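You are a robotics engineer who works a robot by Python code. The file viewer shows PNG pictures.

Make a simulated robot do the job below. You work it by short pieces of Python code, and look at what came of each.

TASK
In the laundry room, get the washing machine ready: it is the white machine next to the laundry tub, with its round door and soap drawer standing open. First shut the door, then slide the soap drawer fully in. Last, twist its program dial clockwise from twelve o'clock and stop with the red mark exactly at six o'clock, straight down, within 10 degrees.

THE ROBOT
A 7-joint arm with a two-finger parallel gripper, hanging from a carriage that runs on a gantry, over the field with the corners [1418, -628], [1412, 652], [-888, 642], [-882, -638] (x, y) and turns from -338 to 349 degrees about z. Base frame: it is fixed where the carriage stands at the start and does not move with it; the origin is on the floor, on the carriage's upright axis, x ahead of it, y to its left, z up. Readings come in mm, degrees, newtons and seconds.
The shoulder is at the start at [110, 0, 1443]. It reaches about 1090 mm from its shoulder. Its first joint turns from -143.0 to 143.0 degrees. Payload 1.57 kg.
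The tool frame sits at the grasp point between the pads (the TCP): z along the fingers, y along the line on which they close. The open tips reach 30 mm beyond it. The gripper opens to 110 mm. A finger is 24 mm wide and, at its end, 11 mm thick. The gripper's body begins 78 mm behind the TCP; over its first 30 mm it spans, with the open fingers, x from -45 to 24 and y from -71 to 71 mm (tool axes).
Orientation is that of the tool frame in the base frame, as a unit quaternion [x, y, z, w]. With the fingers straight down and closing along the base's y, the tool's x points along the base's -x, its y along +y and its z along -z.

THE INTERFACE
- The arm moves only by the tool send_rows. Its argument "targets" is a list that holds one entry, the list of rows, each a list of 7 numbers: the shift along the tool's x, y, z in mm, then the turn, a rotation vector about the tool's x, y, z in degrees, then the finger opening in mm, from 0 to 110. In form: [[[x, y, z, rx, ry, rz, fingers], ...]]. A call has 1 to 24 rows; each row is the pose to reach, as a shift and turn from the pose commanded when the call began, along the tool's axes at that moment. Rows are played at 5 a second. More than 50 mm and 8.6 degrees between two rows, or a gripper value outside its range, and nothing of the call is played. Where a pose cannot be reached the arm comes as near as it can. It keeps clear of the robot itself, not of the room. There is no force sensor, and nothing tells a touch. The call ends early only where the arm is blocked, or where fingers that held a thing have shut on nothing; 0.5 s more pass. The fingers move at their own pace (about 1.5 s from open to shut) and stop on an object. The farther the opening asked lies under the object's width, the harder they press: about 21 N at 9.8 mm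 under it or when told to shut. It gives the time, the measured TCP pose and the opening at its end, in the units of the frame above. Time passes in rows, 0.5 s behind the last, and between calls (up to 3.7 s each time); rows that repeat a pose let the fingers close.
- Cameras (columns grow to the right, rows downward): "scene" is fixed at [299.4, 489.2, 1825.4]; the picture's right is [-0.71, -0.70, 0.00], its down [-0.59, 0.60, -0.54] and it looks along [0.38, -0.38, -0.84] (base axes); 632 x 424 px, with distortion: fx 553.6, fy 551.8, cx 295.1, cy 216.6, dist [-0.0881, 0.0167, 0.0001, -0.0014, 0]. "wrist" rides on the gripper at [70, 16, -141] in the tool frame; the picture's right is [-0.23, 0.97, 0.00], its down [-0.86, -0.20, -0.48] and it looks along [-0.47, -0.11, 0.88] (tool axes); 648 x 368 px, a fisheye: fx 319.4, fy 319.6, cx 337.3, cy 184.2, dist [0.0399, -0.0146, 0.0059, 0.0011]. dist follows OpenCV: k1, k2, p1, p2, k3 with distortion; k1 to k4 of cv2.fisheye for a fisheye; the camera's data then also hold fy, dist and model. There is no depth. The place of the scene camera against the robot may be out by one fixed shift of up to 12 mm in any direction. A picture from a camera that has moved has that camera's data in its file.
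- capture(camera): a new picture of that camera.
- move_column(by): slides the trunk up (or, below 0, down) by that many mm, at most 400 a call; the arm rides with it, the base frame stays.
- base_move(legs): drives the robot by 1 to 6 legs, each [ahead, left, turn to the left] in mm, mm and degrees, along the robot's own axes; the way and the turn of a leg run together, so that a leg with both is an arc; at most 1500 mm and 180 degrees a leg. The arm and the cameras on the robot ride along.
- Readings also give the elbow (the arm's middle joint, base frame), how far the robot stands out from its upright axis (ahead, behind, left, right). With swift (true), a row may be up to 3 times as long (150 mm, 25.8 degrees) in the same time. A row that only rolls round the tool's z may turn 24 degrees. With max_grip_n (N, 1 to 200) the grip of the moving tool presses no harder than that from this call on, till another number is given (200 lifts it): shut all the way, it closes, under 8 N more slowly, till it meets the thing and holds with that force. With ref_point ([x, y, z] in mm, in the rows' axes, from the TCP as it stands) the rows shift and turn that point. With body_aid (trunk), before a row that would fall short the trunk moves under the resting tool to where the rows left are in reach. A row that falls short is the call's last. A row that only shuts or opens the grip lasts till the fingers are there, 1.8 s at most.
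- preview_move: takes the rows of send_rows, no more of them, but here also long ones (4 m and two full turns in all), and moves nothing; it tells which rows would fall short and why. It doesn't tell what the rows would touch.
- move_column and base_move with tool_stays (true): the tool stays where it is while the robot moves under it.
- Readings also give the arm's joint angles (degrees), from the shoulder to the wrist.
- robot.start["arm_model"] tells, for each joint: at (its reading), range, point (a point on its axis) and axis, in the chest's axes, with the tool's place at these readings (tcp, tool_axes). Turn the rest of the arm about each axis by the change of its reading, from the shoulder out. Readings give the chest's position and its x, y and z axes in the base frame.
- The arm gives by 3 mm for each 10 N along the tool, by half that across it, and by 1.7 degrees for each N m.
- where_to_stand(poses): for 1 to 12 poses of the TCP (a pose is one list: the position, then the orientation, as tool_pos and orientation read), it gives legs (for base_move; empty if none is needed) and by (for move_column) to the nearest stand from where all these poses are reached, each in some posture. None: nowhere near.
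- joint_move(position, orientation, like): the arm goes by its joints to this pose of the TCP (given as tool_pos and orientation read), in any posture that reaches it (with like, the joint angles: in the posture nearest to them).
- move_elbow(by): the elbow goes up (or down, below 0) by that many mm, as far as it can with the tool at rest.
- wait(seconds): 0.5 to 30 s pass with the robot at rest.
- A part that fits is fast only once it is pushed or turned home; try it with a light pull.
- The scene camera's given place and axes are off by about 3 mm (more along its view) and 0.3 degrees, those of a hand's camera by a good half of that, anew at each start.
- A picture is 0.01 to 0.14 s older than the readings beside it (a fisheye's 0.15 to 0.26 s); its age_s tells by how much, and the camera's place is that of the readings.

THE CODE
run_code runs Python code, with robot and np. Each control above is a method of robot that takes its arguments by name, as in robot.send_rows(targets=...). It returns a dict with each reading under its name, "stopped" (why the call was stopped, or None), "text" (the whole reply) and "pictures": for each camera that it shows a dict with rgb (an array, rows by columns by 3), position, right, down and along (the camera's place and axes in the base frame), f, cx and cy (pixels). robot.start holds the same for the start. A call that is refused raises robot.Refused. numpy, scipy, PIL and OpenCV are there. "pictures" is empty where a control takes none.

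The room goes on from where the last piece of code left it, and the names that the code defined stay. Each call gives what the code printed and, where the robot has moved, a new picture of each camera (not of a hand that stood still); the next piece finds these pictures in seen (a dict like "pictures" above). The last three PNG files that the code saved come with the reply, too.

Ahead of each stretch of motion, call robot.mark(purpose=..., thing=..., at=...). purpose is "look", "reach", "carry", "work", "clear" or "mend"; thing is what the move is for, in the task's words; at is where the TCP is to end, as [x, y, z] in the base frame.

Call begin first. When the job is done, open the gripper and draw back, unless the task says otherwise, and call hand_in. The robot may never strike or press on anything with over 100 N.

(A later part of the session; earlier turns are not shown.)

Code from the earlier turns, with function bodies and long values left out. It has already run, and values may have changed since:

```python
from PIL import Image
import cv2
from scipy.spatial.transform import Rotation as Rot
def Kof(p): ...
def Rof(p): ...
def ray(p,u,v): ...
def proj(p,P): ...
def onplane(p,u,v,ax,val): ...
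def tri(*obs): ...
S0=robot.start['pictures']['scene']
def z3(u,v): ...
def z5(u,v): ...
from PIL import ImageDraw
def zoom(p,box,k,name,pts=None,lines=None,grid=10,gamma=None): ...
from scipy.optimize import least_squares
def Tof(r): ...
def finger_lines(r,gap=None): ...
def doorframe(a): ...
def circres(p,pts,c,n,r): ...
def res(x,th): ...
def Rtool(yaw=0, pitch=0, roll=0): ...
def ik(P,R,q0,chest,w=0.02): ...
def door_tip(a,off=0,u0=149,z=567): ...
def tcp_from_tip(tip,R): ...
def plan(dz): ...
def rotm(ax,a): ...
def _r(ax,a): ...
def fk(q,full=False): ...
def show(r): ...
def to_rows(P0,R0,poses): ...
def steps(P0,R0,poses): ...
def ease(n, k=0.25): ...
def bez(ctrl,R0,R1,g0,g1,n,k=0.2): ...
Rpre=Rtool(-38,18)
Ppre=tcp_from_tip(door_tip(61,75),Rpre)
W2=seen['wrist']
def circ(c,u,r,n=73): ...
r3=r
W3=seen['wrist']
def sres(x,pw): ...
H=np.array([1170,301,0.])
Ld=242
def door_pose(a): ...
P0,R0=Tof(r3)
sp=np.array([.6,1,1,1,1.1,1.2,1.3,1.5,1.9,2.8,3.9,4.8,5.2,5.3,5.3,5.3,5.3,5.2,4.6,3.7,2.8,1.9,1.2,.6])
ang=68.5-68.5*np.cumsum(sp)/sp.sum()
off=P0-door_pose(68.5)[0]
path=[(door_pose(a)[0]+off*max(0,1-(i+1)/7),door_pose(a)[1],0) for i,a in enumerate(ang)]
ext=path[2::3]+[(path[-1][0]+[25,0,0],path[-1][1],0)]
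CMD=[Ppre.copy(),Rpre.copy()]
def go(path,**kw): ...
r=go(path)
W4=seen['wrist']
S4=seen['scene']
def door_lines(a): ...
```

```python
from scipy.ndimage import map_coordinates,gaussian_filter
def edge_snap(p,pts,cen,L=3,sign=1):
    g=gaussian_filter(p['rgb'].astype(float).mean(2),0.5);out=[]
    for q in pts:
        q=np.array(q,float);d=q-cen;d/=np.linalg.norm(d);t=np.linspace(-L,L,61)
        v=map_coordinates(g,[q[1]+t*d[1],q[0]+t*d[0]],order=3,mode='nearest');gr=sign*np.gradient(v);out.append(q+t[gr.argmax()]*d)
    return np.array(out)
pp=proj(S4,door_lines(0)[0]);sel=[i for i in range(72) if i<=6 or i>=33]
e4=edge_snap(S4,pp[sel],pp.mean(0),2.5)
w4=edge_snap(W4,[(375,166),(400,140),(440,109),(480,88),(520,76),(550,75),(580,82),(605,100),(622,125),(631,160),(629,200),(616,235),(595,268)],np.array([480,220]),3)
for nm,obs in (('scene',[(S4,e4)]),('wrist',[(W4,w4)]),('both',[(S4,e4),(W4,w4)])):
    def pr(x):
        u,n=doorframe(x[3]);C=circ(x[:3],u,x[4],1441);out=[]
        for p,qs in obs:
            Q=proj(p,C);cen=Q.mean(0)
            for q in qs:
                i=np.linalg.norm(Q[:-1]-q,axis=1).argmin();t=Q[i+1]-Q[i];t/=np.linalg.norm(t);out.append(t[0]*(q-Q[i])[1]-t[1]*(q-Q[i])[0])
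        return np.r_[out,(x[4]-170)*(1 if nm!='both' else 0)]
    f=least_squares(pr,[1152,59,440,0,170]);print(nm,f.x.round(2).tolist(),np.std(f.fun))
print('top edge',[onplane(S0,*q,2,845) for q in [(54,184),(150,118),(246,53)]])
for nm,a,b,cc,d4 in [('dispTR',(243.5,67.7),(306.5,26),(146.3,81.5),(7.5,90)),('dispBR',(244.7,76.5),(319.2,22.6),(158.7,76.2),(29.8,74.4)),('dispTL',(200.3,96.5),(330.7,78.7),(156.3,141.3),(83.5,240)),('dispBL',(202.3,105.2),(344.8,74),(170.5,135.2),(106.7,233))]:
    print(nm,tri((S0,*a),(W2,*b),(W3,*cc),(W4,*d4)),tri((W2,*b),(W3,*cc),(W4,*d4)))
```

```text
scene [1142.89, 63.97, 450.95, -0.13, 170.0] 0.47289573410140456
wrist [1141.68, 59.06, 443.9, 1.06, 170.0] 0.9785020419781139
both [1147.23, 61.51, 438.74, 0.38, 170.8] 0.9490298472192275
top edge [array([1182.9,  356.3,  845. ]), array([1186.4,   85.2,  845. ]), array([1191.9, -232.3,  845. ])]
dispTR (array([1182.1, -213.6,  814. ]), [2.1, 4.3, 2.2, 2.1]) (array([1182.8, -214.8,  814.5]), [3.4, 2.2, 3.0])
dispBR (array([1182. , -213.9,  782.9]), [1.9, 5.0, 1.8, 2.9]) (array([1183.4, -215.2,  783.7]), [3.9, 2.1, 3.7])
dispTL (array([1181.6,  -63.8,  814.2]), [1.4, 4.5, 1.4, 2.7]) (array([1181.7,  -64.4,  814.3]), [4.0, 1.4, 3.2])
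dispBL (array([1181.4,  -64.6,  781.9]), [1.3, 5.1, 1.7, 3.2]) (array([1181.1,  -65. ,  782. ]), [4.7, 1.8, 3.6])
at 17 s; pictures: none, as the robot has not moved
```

```python
P,R=CMD[0].copy(),CMD[1].copy()
robot.mark(purpose='work',thing='washing machine door',at=[float(v) for v in P+[8,0,0]])
r=go([(P+[d,0,0],R,0) for d in (3,6,8)]);r5=r
```

```text
{'stopped': None, 'time_s': 17.4, 'tool_pos': [1107.2, -93.5, 572.5], 'orientation': [0.534, -0.529, 0.465, -0.468], 'finger_gap': 0.0, 'joint angles': [-27.3, 14.8, 29.3, 0.8, -37.0, 13.0, -22.0], 'elbow': [670.6, 16.3, 678.3], 'chest position': [234.2, 137.4, 978.7], 'robot x, y, heading': [235.9, 140.5, -0.5]}
cmd [1119.9  -94.   574.2] err [-12.7   0.5  -1.7] [-0.1 -0.5  0.5]
at 17 s; pictures: scene, wrist
```

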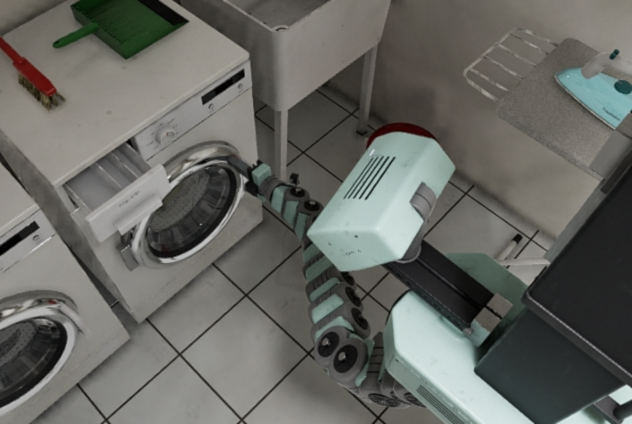

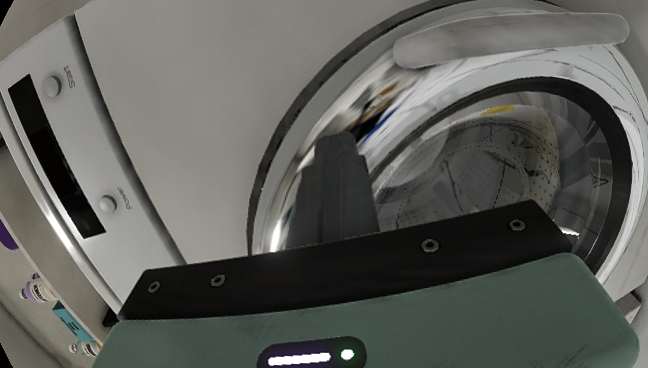

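```python
W5=seen['wrist'];S5=seen['scene']
print('lip top front right',tri((S0,160,198.5),(W2,432.5,164.5)))
for q in [(89,222),(100,242),(163,166.5),(171,189),(153,193),(112,223)]: print(q,onplane(S0,*q,0,1063))
Rd=Rtool(0,5);Pd0=tcp_from_tip(np.array([1030,243,793.]),Rd)
path=bez([CMD[0],[930,-90,600],[880,243,795],Pd0],CMD[1],Rd,0,0,19)
print(steps(CMD[0],CMD[1],path).max(0));print(np.array([p[0]+30*p[1][:,2] for p in path]))
print(robot.preview_move(targets=[to_rows(CMD[0],CMD[1],path+[(Pd0+[165,0,0],Rd,0)])])['text'])
```

```text
lip top front right (array([1033.9,  191. ,  769.7]), [1.0, 1.0])
(89, 222) [1063.   353.3  816.4]
(100, 242) [1063.   354.7  731.1]
(163, 166.5) [1063.   146.9  823. ]
(171, 189) [1063.   145.1  732. ]
(153, 193) [1063.   192.   762.6]
(112, 223) [1063.  310.  763.]
[34.1  0.2]
[[1145.2  -93.8  570.7]
 [1132.   -92.6  573. ]
 [1110.6  -88.2  578.2]
 [1082.9  -77.3  588. ]
 [1056.4  -60.4  601.1]
 [1033.8  -39.5  615.9]
 [1014.9  -16.1  631.9]
 [ 999.4    9.3  648.6]
 [ 986.8   35.9  665.8]
 [ 977.    63.6  683.3]
 [ 970.    91.9  701. ]
 [ 965.9  120.7  718.8]
 [ 965.1  149.8  736.6]
 [ 968.3  178.8  754.2]
 [ 977.4  207.   771.2]
 [ 994.   229.7  784.8]
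 [1012.4  240.3  791.3]
 [1025.5  242.8  792.9]
 [1030.   243.   793. ]]
would fall short: row 11, 12, 13, 14, 15, 16, 17, 18, 19, 20 (row 11: joint 5 at its end (1 is at the shoulder); short by 17.0 mm and 0.0 degrees; another posture of the arm reaches the last pose; with body_aid the robot looks for a place from which the rows are in reach)
at 17 s; pictures: scene, wrist
```

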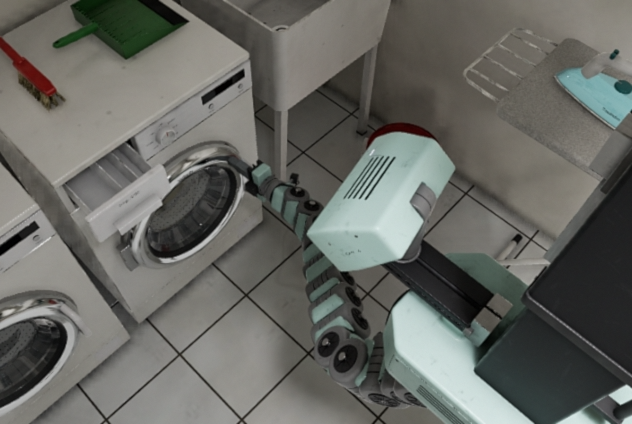

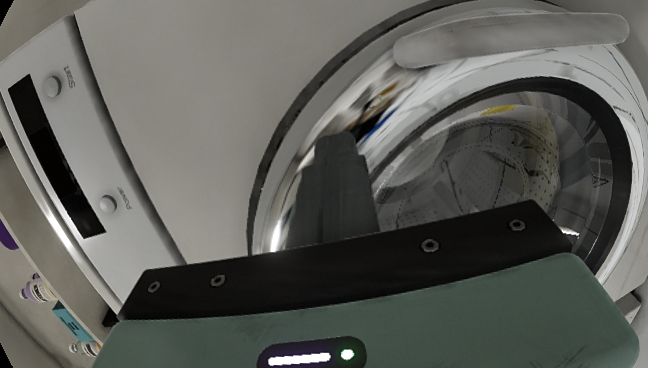

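```python
q=np.array(r5['joint angles']);ch=np.array([236.5,136.5,978.])
P,R,pts=fk(q,True);fa=pts[11]-pts[10];fa/=np.linalg.norm(fa);print('forearm yaw,pitch',np.degrees(np.arctan2(fa[1],fa[0])),-np.degrees(np.arcsin(fa[2])))
def variant(yaw_b,pit_b,pit_end,c1,c2,n=17):
    Rd=Rtool(0,pit_end);tip0=CMD[0]+30*CMD[1][:,2]
    base=bez([tip0,c1,c2,[1022,250,797]],CMD[1],Rd,0,0,n);out=[]
    for (T,_,g),e in zip(base,ease(n,.2)):
        e=min(e,1);b=np.sin(np.pi*e**0.7)
        R=Rtool(yaw_b*b,8+(pit_end-8)*e+pit_b*b);out.append((tcp_from_tip(T,R),R,0))
    tail=[(out[-1][0]+[168,0,0],Rd,0),(np.array([1080,150,785.]),Rtool(),0),(np.array([1090,64,778.]),Rtool(),0),(np.array([1148,64,778.]),Rtool(),0),(np.array([1148,64,778.]),Rtool(0,0,90),0),(np.array([1148,64,778.]),Rtool(0,0,175),0)]
    return out,tail
for args in [(0,0,15,[980,-90,640],[910,243,795]),(0,10,10,[980,-90,640],[910,243,795]),(-10,10,10,[980,-90,640],[910,243,795]),(-20,10,10,[980,-90,640],[910,243,795]),(-20,0,10,[980,-90,640],[910,243,795]),(10,10,10,[980,-90,640],[910,243,795])]:
    o,t=variant(*args);print(args,steps(CMD[0],CMD[1],o).max(0),robot.preview_move(targets=[to_rows(CMD[0],CMD[1],o+t)])['text'])
```

```text
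forearm yaw,pitch -37.34488670779612 19.427296960051716
(0, 0, 15, [980, -90, 640], [910, 243, 795]) [37.7  0.5] would fall short: row 11, 12, 13, 14, 19, 20, 23 (row 11: joint 4, 5 at its end (1 is at the shoulder); short by 5.0 mm and 0.0 degrees; another posture of the arm reaches the last pose; with body_aid the robot looks for a place from which the rows are in reach)
(0, 10, 10, [980, -90, 640], [910, 243, 795]) [37.8  2.5] would fall short: row 11, 12, 13, 14, 19, 20, 23 (row 11: joint 4 at its end (1 is at the shoulder); short by 21.0 mm and 1.0 degrees; another posture of the arm reaches the last pose; with body_aid the robot looks for a place from which the rows are in reach)
(-10, 10, 10, [980, -90, 640], [910, 243, 795]) [38.2  3.4] would fall short: row 11, 12, 13, 14, 19, 20, 23 (row 11: joint 4, 5 at its end (1 is at the shoulder); short by 30.0 mm and 1.0 degrees; another posture of the arm reaches the last pose; with body_aid the robot looks for a place from which the rows are in reach)
(-20, 10, 10, [980, -90, 640], [910, 243, 795]) [38.3  5.3] would fall short: row 11, 12, 13, 14, 19, 20, 23 (row 11: joint 4, 5 at its end (1 is at the shoulder); short by 26.0 mm and 2.0 degrees; another posture of the arm reaches the last pose; with body_aid the robot looks for a place from which the rows are in reach)
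(-20, 0, 10, [980, -90, 640], [910, 243, 795]) [38.1  4.7] every row is in reach
(10, 10, 10, [980, -90, 640], [910, 243, 795]) [37.9  3.4] would fall short: row 12, 13, 14, 19, 20, 23 (row 12: joint 4 at its end (1 is at the shoulder); short by 35.0 mm and 2.0 degrees; another posture of the arm reaches the last pose; with body_aid the robot looks for a place from which the rows are in reach)
at 17 s; pictures: scene, wrist
```

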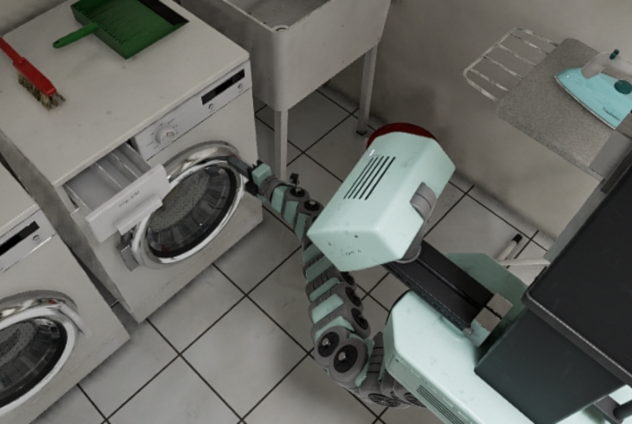

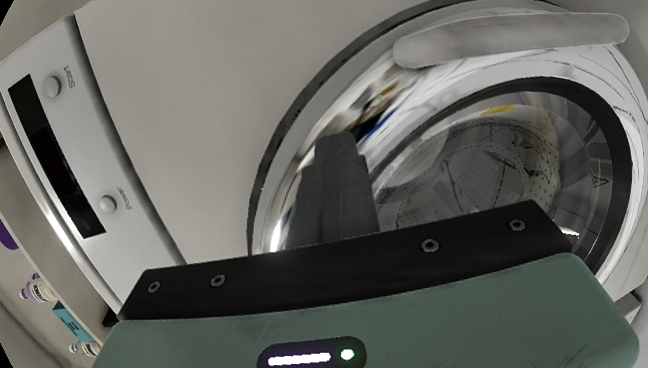

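```python
for args in [(-15,0,5),(-20,0,5),(-25,0,5),(-20,-5,5),(-10,-5,5),(-10,0,5),(0,-5,5),(-15,-8,3)]:
    o,t=variant(*args,[980,-90,640],[925,243,795]);print(args,steps(CMD[0],CMD[1],o).max(0),robot.preview_move(targets=[to_rows(CMD[0],CMD[1],o+t)])['text'][:150])
o,t=variant(-20,0,5,[980,-90,640],[925,243,795]);qq=q.copy()
for P,R,g in o+t:
    qq,e=ik(P,R,qq,ch,w=.1);print(P,qq,round(e,1),fk(qq,True)[2][9]+ch)
```

```text
(-15, 0, 5) [37.4  3.5] every row is in reach
(-20, 0, 5) [37.5  4.7] every row is in reach
(-25, 0, 5) [37.5  5.9] every row is in reach
(-20, -5, 5) [37.3  4.9] every row is in reach
(-10, -5, 5) [37.1  2.7] every row is in reach
(-10, 0, 5) [37.3  2.4] every row is in reach
(0, -5, 5) [37.1  1.3] every row is in reach
(-15, -8, 3) [37.   4.1] every row is in reach
[1114.9  -92.4  576.3] [-31.3  14.4  30.5   0.6 -33.7  11.4 -22.1] 0.1 [670.5  28.3 680.2]
[1100.3  -88.5  582.9] [-46.5  12.7  35.4  -1.8 -20.8  10.6 -24.6] 0.3 [661.2  56.1 687.9]
[1077.3  -79.4  594.9] [-36.5   3.4  34.5  11.2 -15.7  -2.1  -5.7] 0.7 [600.9  -3.8 658.6]
[1049.2  -61.9  612.6] [-31.3   0.8  36.   17.   -9.6  -8.8  -5.3] 0.3 [576.2 -16.  665.8]
[1025.2  -39.9  630.9] [-24.7   0.3  36.   21.7  -7.1 -13.5  -8.2] 0.2 [561.4 -16.7 669.6]
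[1004.8  -14.7  649.3] [-19.9   0.1  35.8  25.3  -5.8 -17.1 -10.7] 0.1 [552.3 -12.3 673.3]
[987.6  12.5 667.6] [-16.1   0.3  34.9  28.3  -5.4 -20.  -14.1] 0.1 [546.9  -4.6 674.3]
[973.4  41.1 685.8] [-13.5   0.5  33.6  30.8  -5.2 -22.2 -17.9] 0.1 [544.6   5.4 674.2]
[961.9  70.8 703.6] [-12.2   0.8  32.2  32.7  -5.1 -24.  -21.6] 0.1 [545.   16.9 674.5]
[953.2 101.2 721.2] [-11.9   1.1  30.9  34.3  -4.7 -25.4 -25.3] 0.1 [548.2  29.4 675.6]
[947.4 132.1 738.5] [-12.6   1.6  29.6  35.4  -4.1 -26.5 -28.7] 0.1 [554.1  42.7 678. ]
[944.9 163.4 755.5] [-14.1   2.2  28.6  36.   -3.1 -27.2 -31.9] 0.0 [562.9  57.  681.9]
[947.1 194.8 771.9] [-16.4   3.1  27.7  36.2  -1.9 -27.6 -34.8] 0.0 [574.8  72.3 687.3]
[956.5 225.2 787.4] [-19.4   4.1  27.   35.7  -0.2 -27.4 -37.4] 0.0 [590.1  88.3 694.2]
[972.2 243.7 796.5] [-21.8   5.1  26.5  34.6   1.1 -26.5 -39.7] 0.0 [603.8  99.5 698.8]
[986.7 249.5 799.4] [-22.8   5.7  26.   33.6   2.1 -25.4 -41.6] 0.0 [612.3 103.7 699.7]
[992.1 250.  799.6] [-22.9   5.9  25.6  33.2   2.2 -24.9 -42.7] 0.0 [614.8 105.1 698.6]
[1160.1  250.   799.6] [-30.8  14.2  17.8  19.7  -3.2 -14.7 -62. ] 0.4 [709.  186.6 719.6]
[1080.  150.  785.] [-15.    8.   19.6  26.5   4.  -14.7 -57.6] 0.1 [638.   77.8 671. ]
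[1090.   64.  778.] [ -7.8   8.5  21.8  24.7  20.2 -11.5 -67.4] 0.2 [630.8  22.3 677.3]
[1148.   64.  778.] [-11.9  12.   19.3  19.9  25.   -9.3 -81.4] 0.2 [678.8  50.9 689.9]
[1148.   64.  778.] [  4.1  12.6   4.3  21.4  17.1 -11.2  -7.5] 0.5 [687.5  77.2 672.3]
[1148.   64.  778.] [ 19.   12.4 -10.8  21.    9.4 -11.8  60.2] 0.4 [690.1 110.1 676.7]
at 17 s; pictures: scene, wrist
```

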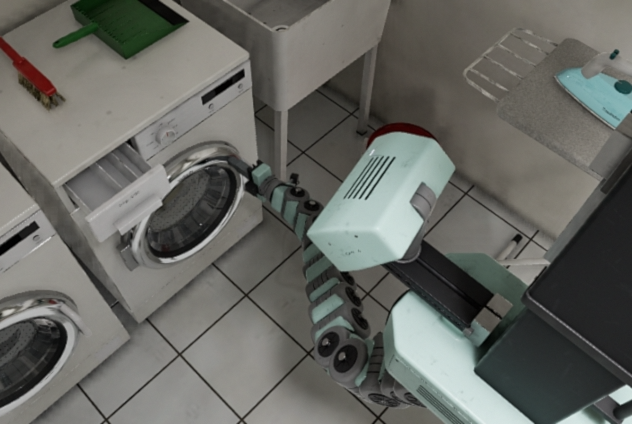

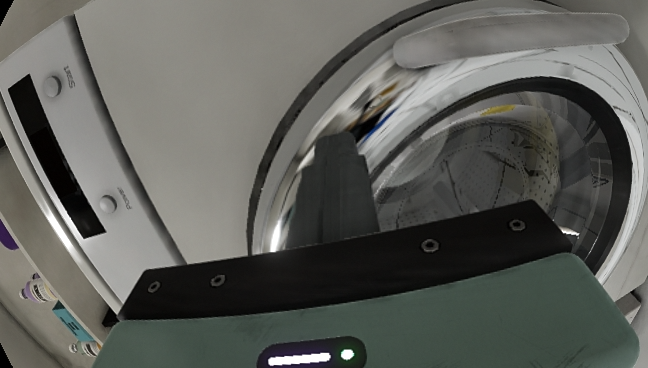

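```python
o,t=variant(-10,-3,5,[975,-94,605],[928,243,795])
pv=robot.preview_move(targets=[to_rows(CMD[0],CMD[1],o+t)])['text'];print(pv,steps(CMD[0],CMD[1],o).max(0))
if pv.startswith('every'):
    robot.mark(purpose='reach',thing='soap drawer',at=[float(v) for v in o[-1][0]])
    r=go(o);r6=r
```

```text
every row is in reach [37.3  2.5]
{'stopped': None, 'time_s': 22.4, 'tool_pos': [990.6, 250.4, 802.0], 'orientation': [0.521, -0.52, 0.478, -0.479], 'finger_gap': 0.0, 'joint angles': [-22.8, 5.9, 22.7, 33.3, -0.6, -24.9, -46.8], 'elbow': [614.3, 114.9, 686.4], 'chest position': [236.2, 137.0, 978.9], 'robot x, y, heading': [236.0, 140.5, -0.5]}
cmd [992.1 250.  799.6] err [-1.5  0.4  2.4] [ 0.  -0.2  0.1]
at 22 s; pictures: scene, wrist
```

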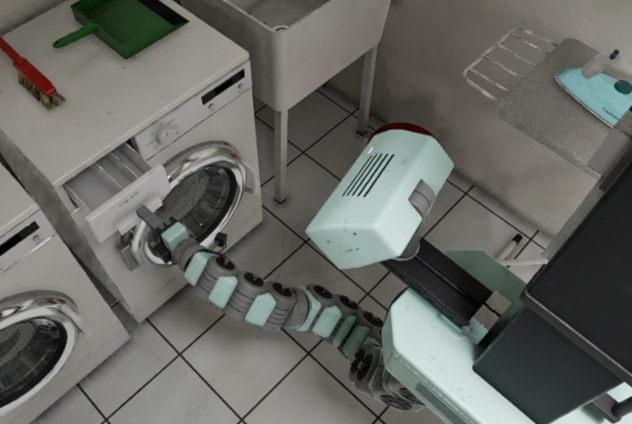

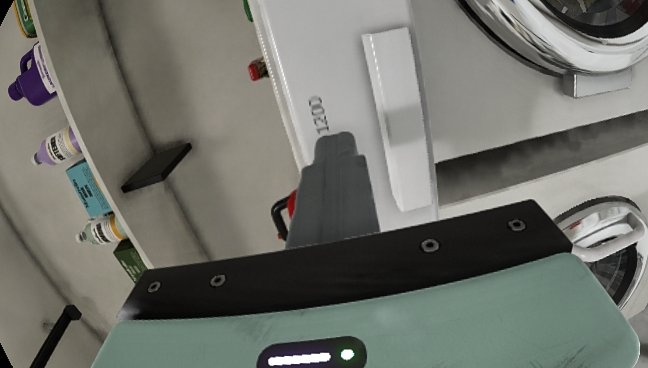

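```python
W6=seen['wrist'];S6=seen['scene']
e5=edge_snap(S5,pp[sel],pp.mean(0),2.5);e6=edge_snap(S6,pp[sel],pp.mean(0),2.5)
rad=lambda e:np.linalg.norm(e-pp.mean(0),axis=1)
print('shift px',np.round(rad(e6)-rad(e5),2).tolist())
print('1 deg would be',np.round(np.linalg.norm(proj(S4,door_lines(1)[0])-pp,axis=1)[[0,54,63]],2).tolist())
zoom(S6,(105,125,275,280),9,'a.png',lines=door_lines(0)+finger_lines(r6))
zoom(W6,(230,0,480,250),6,'b.png',pts=[[1063,250,797],[1063,250,823],[1063,250,731],[1034,191,769],[1034,310,769],[1063,310,765],[1063,191,765]])
```

```text
shift px [0.08, 0.08, -0.17, -0.17, 0.0, -0.25, -0.17, -3.25, -0.17, 0.0, 0.25, -0.08, 0.08, 0.08, 0.0, 0.33, 0.58, 0.92, -2.92, 1.08, -0.42, -4.08, -3.67, -0.33, -2.75, -2.67, -1.92, -0.33, 0.0, 0.0, 0.0, 0.0, 0.0, 0.0, 0.0, 0.0, 0.0, 0.0, 0.0, 0.17, -0.08, -2.25, -0.17, 0.08, 2.0, 0.33]
1 deg would be [2.01, 1.14, 1.71]
at 22 s; pictures: a.png, b.png
```

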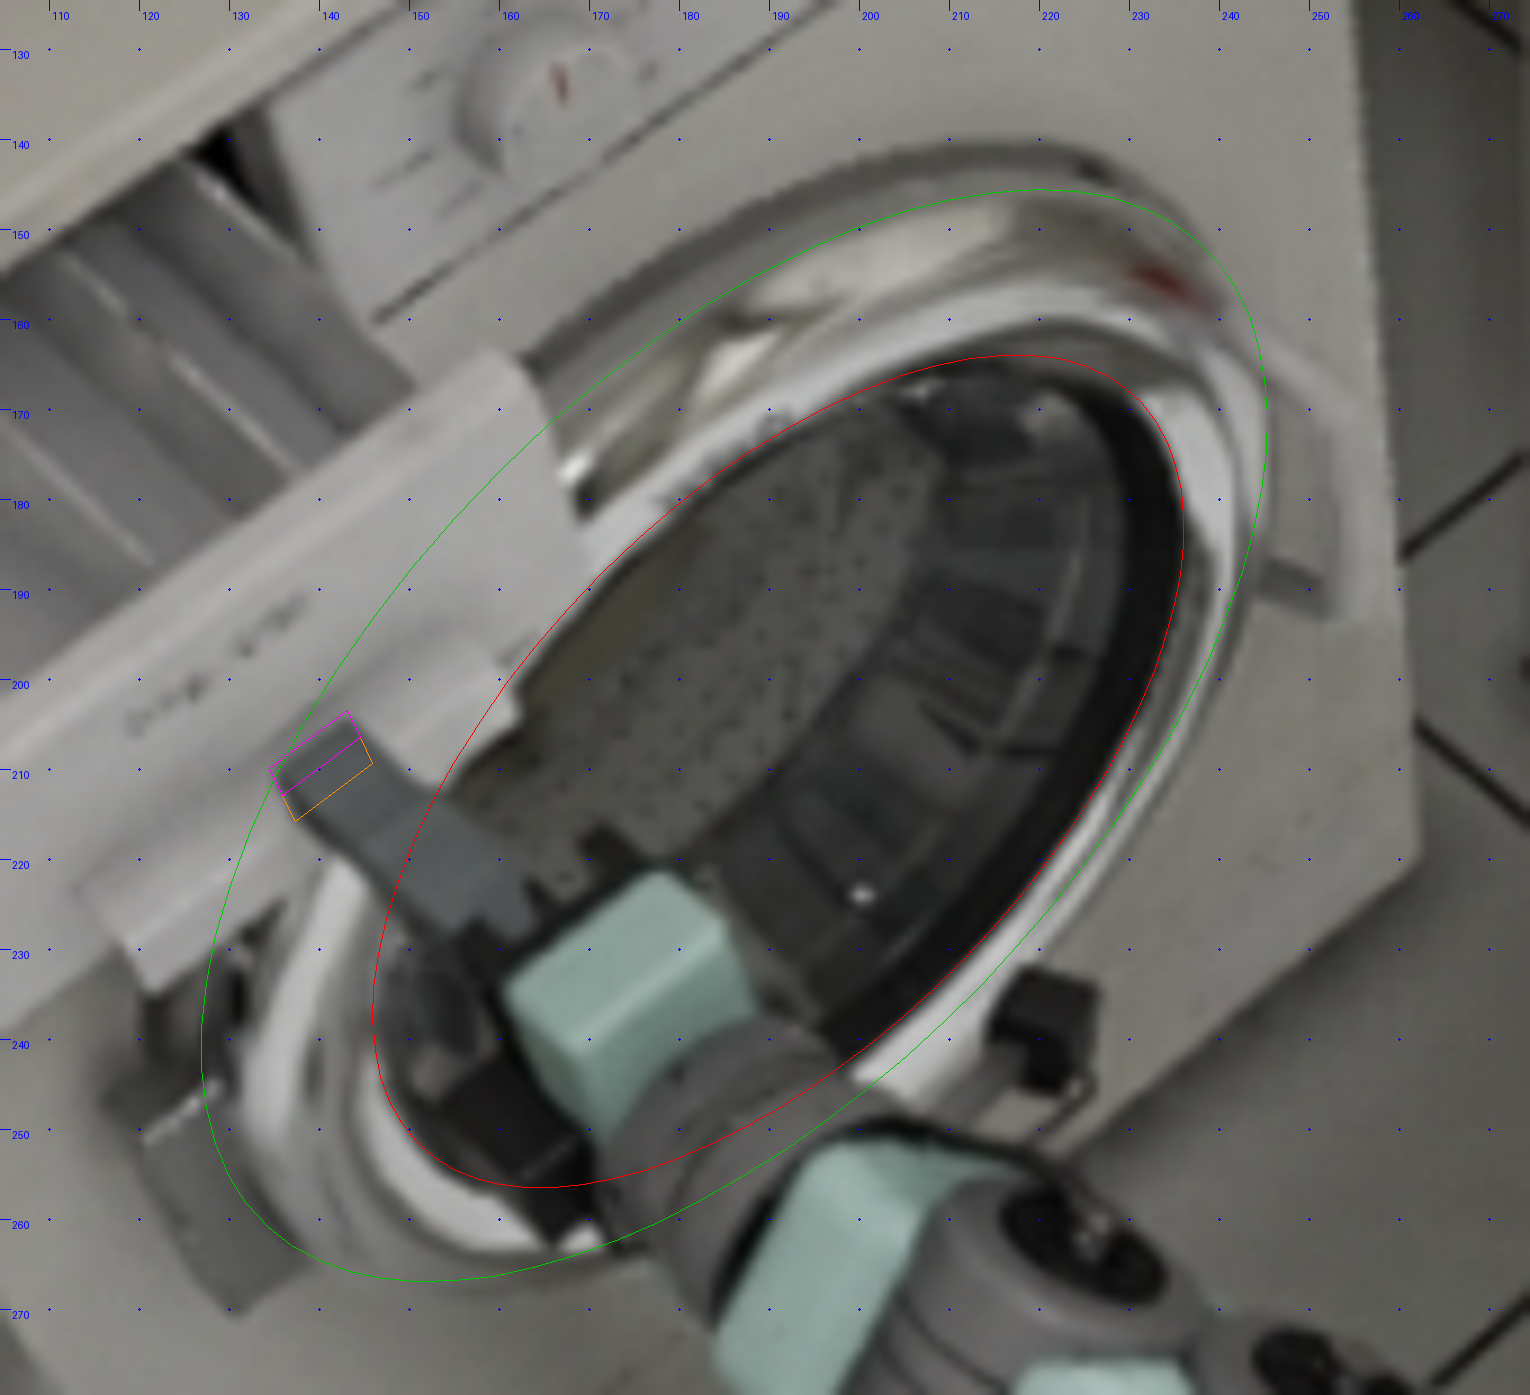

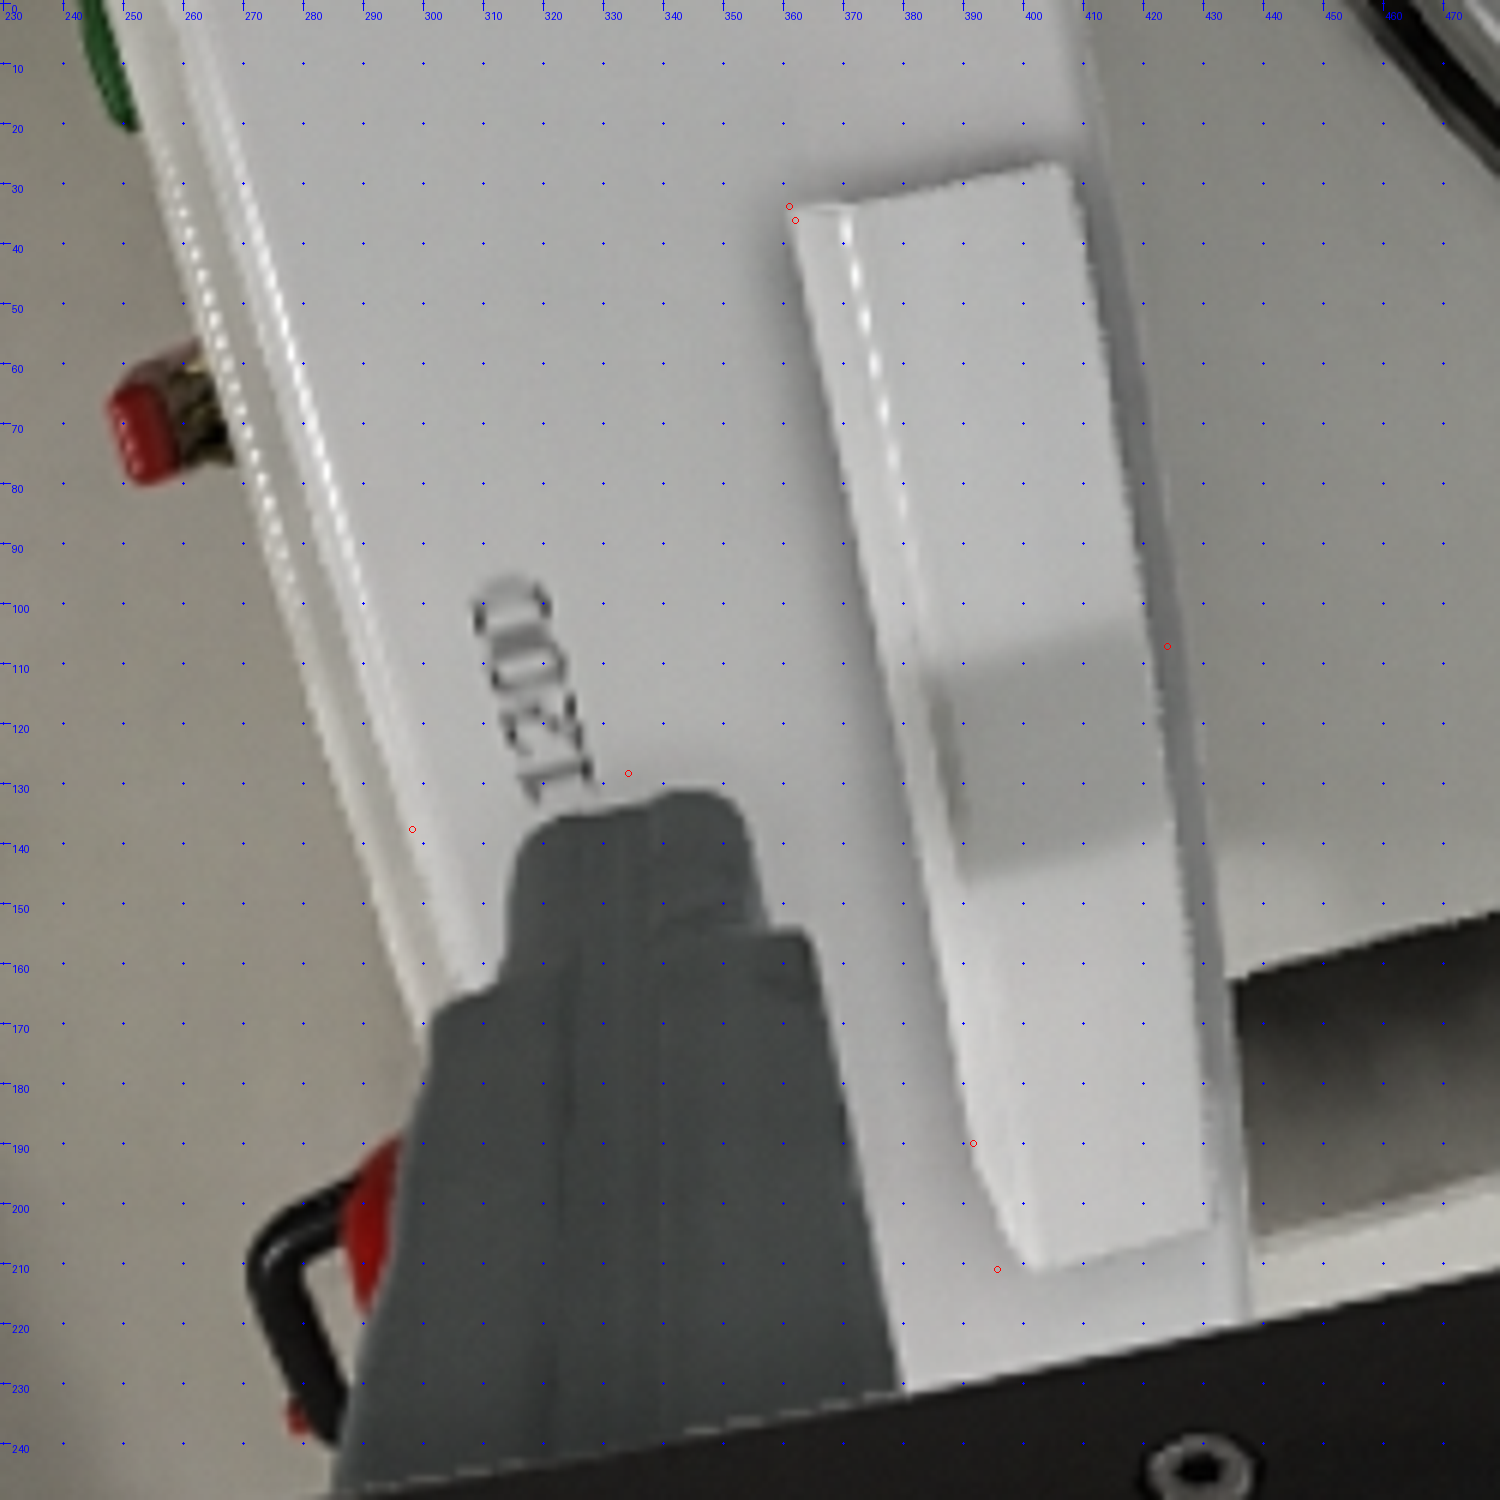

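```python
Rd=CMD[1].copy()
xs=[1030,1043,1056,1068,1082,1099,1117,1135,1151,1164,1174,1181,1185]
path=[(tcp_from_tip(np.array([x,250,max(794,797-(i+1))],float),Rd),Rd,0) for i,x in enumerate(xs)]
robot.mark(purpose='work',thing='soap drawer',at=[float(v) for v in path[-1][0]])
r=go(path);r7=r
```

```text
{'stopped': None, 'time_s': 25.2, 'tool_pos': [1150.4, 251.0, 795.8], 'orientation': [0.522, -0.52, 0.478, -0.478], 'finger_gap': 0.0, 'joint angles': [-37.1, 13.3, 23.0, 19.4, 0.3, -14.5, -56.5], 'elbow': [700.3, 182.1, 722.9], 'chest position': [235.2, 136.7, 979.2], 'robot x, y, heading': [235.9, 140.5, -0.5]}
cmd [1155.1  250.   796.6] err [-4.7  1.  -0.8] [-0.1 -0.1  0.1]
at 25 s; pictures: scene, wrist
```

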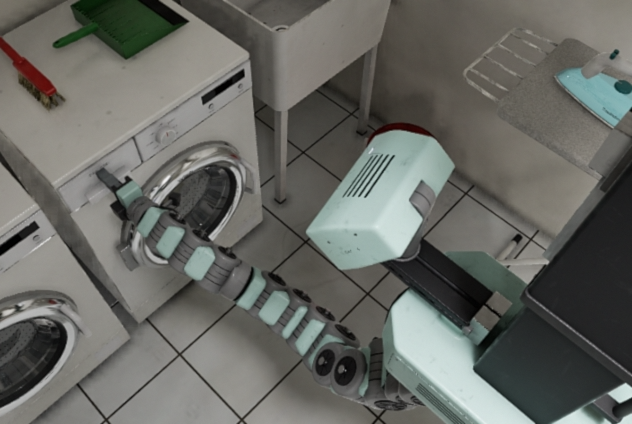

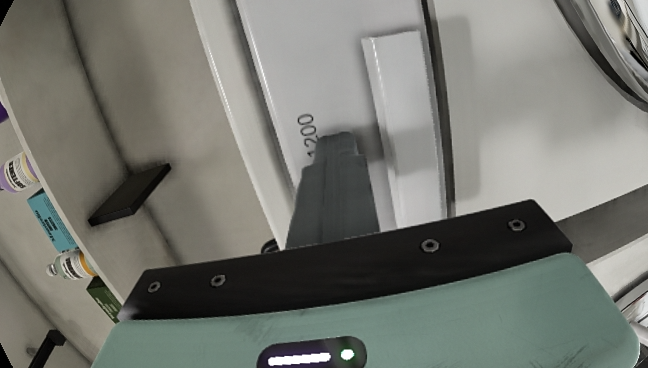

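```python
W7=seen['wrist'];S7=seen['scene']
zoom(S7,(50,105,200,230),11,'a.png',gamma=(40,190))
zoom(W7,(180,0,500,260),5,'b.png',grid=20)
```

```text
at 25 s; pictures: a.png, b.png
```

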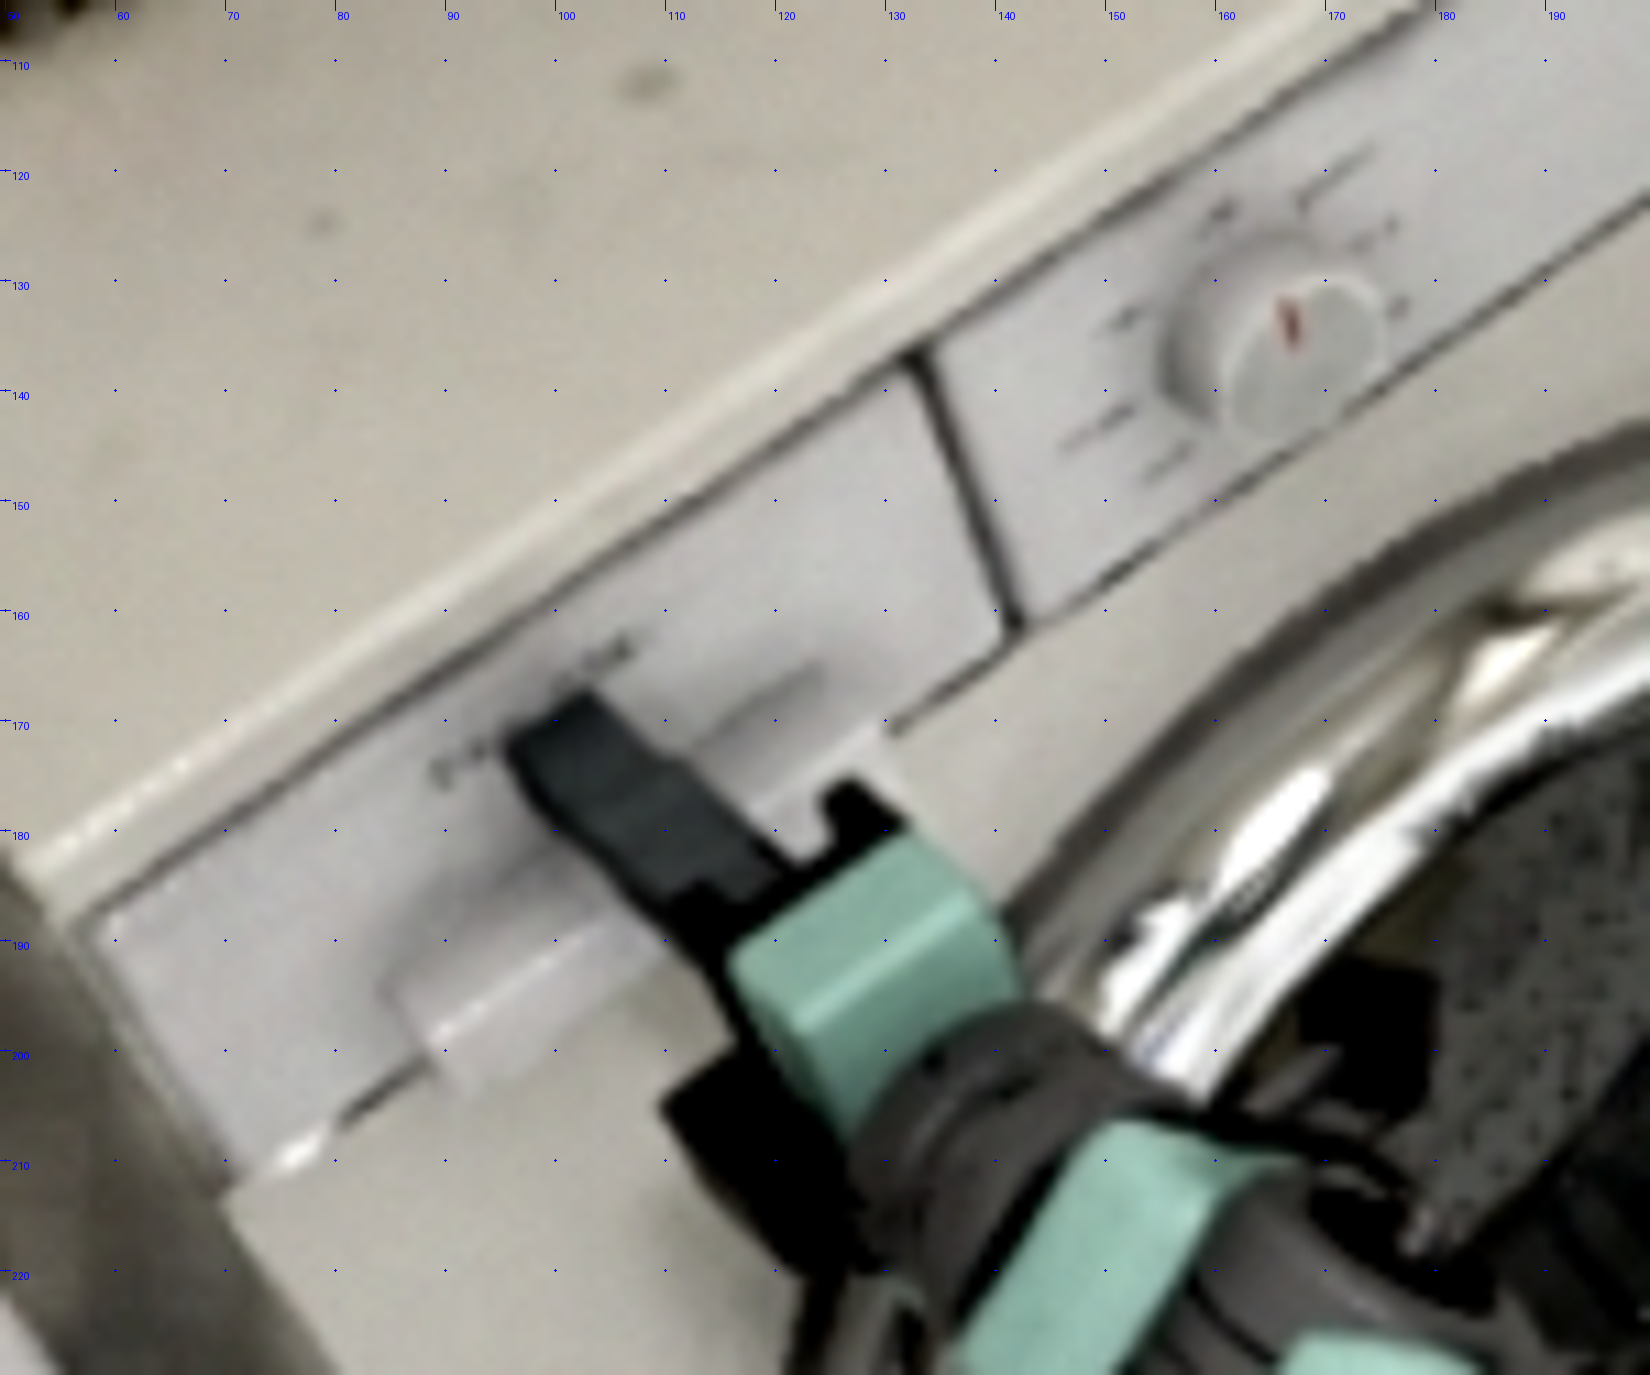

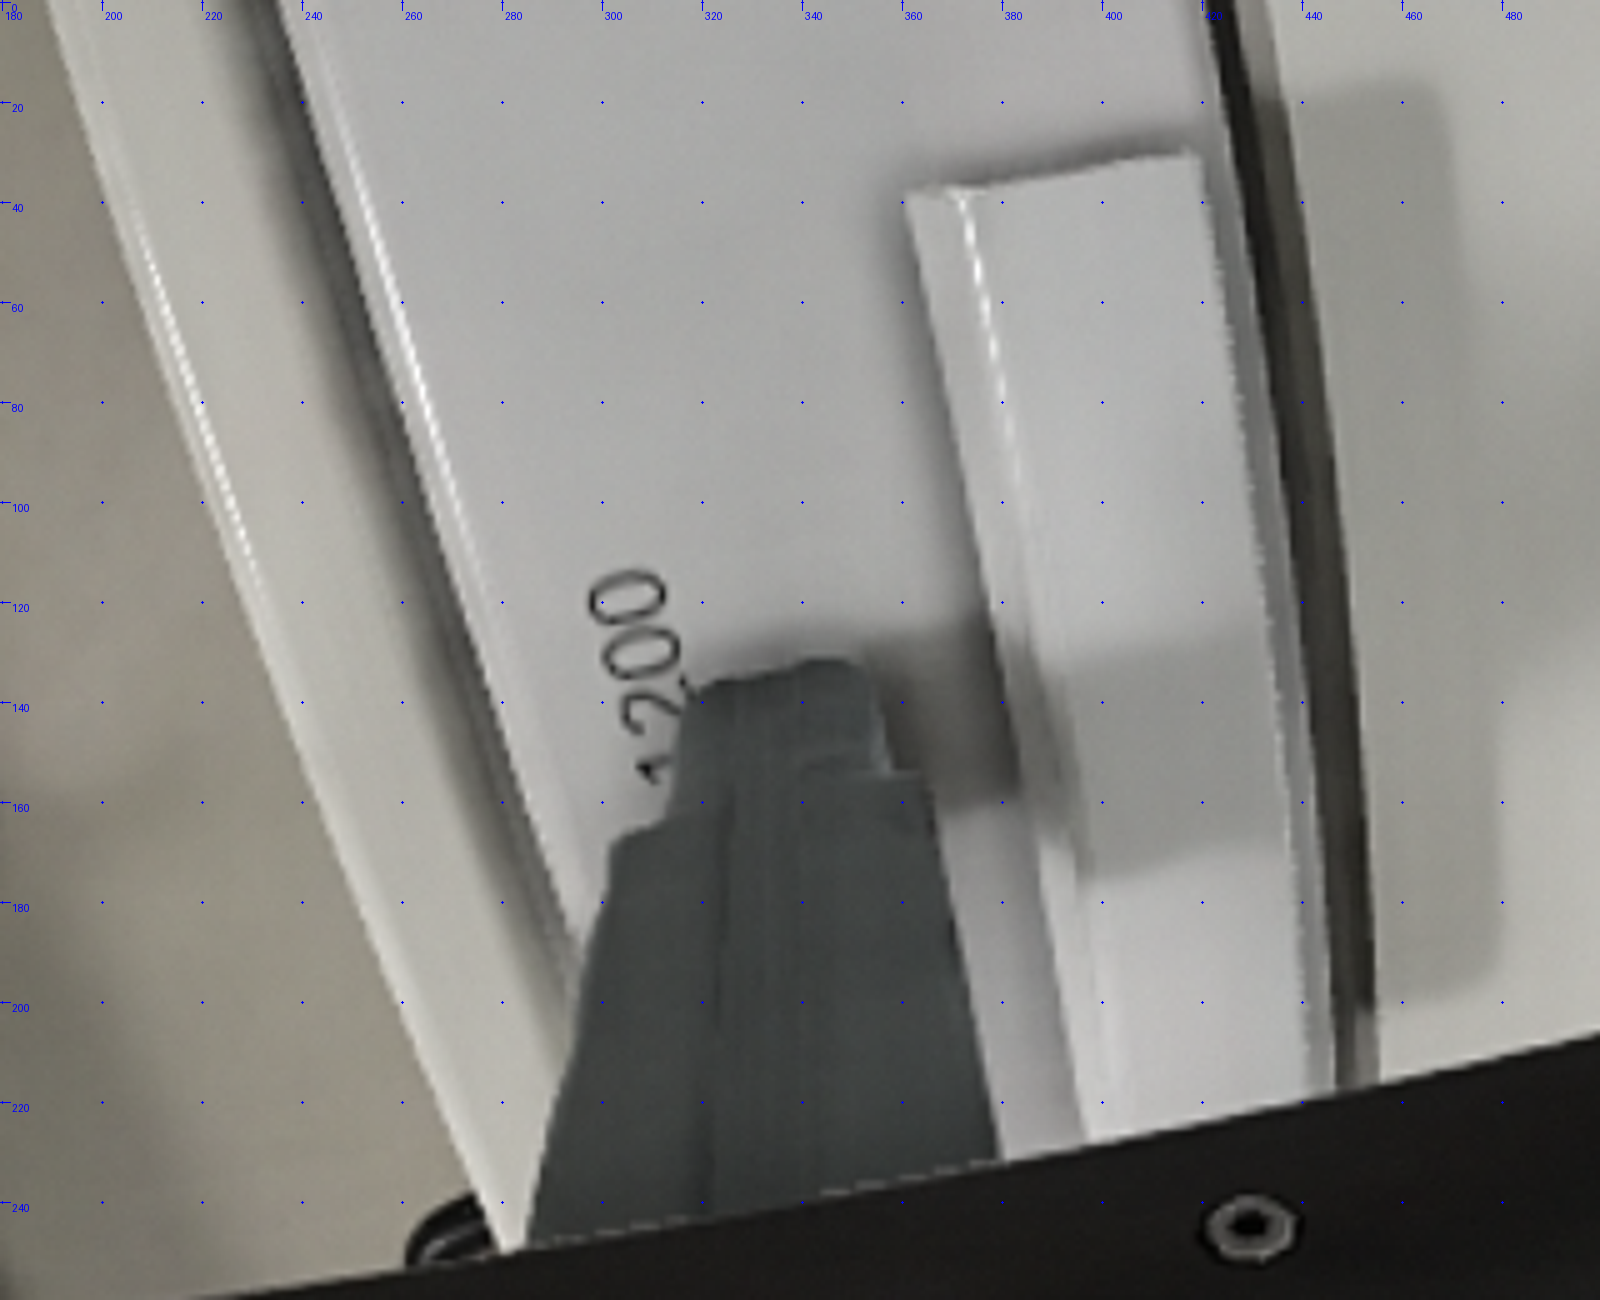

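```python
Rk=Rtool();Pk=np.array([1102,65,777.])
path=bez([CMD[0],[1055,255,797],[1045,65,777],Pk],CMD[1],Rk,0,0,12)
path=[(P,R,0 if i<2 else 74) for i,(P,R,g) in enumerate(path)]
print(np.array([p[0]+30*p[1][:,2] for p in path]),steps(CMD[0],CMD[1],path).max(0))
tail=[(np.array([1148,65,777.]),Rtool(0,0,a),74) for a in (0,45,90,135,178)]
pv=robot.preview_move(targets=[to_rows(CMD[0],CMD[1],path+tail)])['text'];print(pv)
if pv.startswith('every'):
    robot.mark(purpose='reach',thing='program dial',at=[1147.,65.,777.])
    r=go(path);r8=r
```

```text
[[1179.7  250.1  794.1]
 [1163.8  247.9  794. ]
 [1140.8  236.9  793.1]
 [1123.   218.7  791.4]
 [1110.4  196.4  789.3]
 [1102.3  172.2  787. ]
 [1098.   147.1  784.6]
 [1097.5  121.5  782.2]
 [1101.6   96.4  779.8]
 [1113.2   73.8  777.7]
 [1126.7   65.6  777. ]
 [1132.    65.   777. ]] [25.7  0.5]
every row is in reach
{'stopped': None, 'time_s': 28.3, 'tool_pos': [1101.3, 65.6, 776.4], 'orientation': [-0.499, 0.498, -0.5, 0.502], 'finger_gap': 73.9, 'joint angles': [-18.6, 7.9, 30.1, 22.1, 22.3, -9.3, -56.1], 'elbow': [633.7, 13.8, 701.9], 'chest position': [236.1, 136.5, 977.1], 'robot x, y, heading': [236.0, 140.5, -0.5]}
cmd [1102.   65.  777.] err [-0.7  0.6 -0.6] [ 0.1 -0.3  0.2]
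at 28 s; pictures: scene, wrist
```

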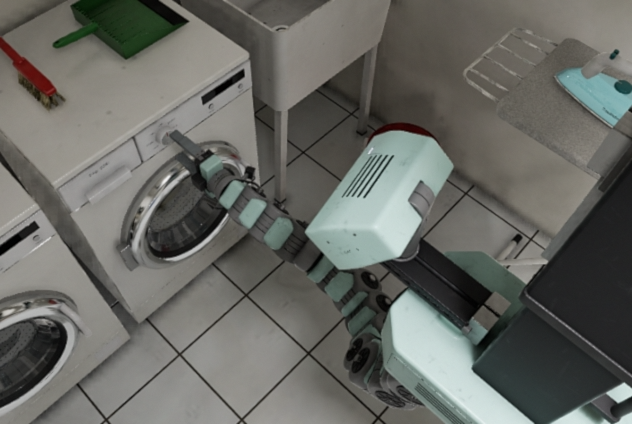

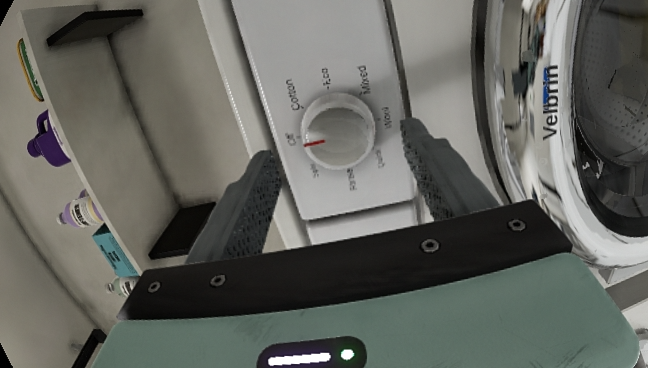

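```python
W8=seen['wrist'];S8=seen['scene']
Y=[0,1,0]
zoom(W8,(250,50,430,230),9,'a.png',lines=[circ([1160,65,777],Y,22),circ([1182,65,777],Y,26)]+finger_lines(r8))
def rect(p,X,cy,cz,half,k,name):
    g=(np.arange(2*half*k)+.5)/k-half;yy,zz=np.meshgrid(cy-g,cz-g)
    uv=proj(p,np.c_[np.full(yy.size,X),yy.ravel(),zz.ravel()]).astype(np.float32).reshape(*yy.shape,2)
    im=Image.fromarray(cv2.remap(p['rgb'],uv[...,0],uv[...,1],cv2.INTER_CUBIC));d=ImageDraw.Draw(im);n=2*half*k
    d.line([(n/2,0),(n/2,n)],fill=(0,0,255));d.line([(0,n/2),(n,n/2)],fill=(0,0,255));im.save(name)
rect(W8,1160,65,777,60,8,'b.png');rect(W8,1182,65,777,60,8,'c.png')
```

```text
at 28 s; pictures: a.png, b.png, c.png
```

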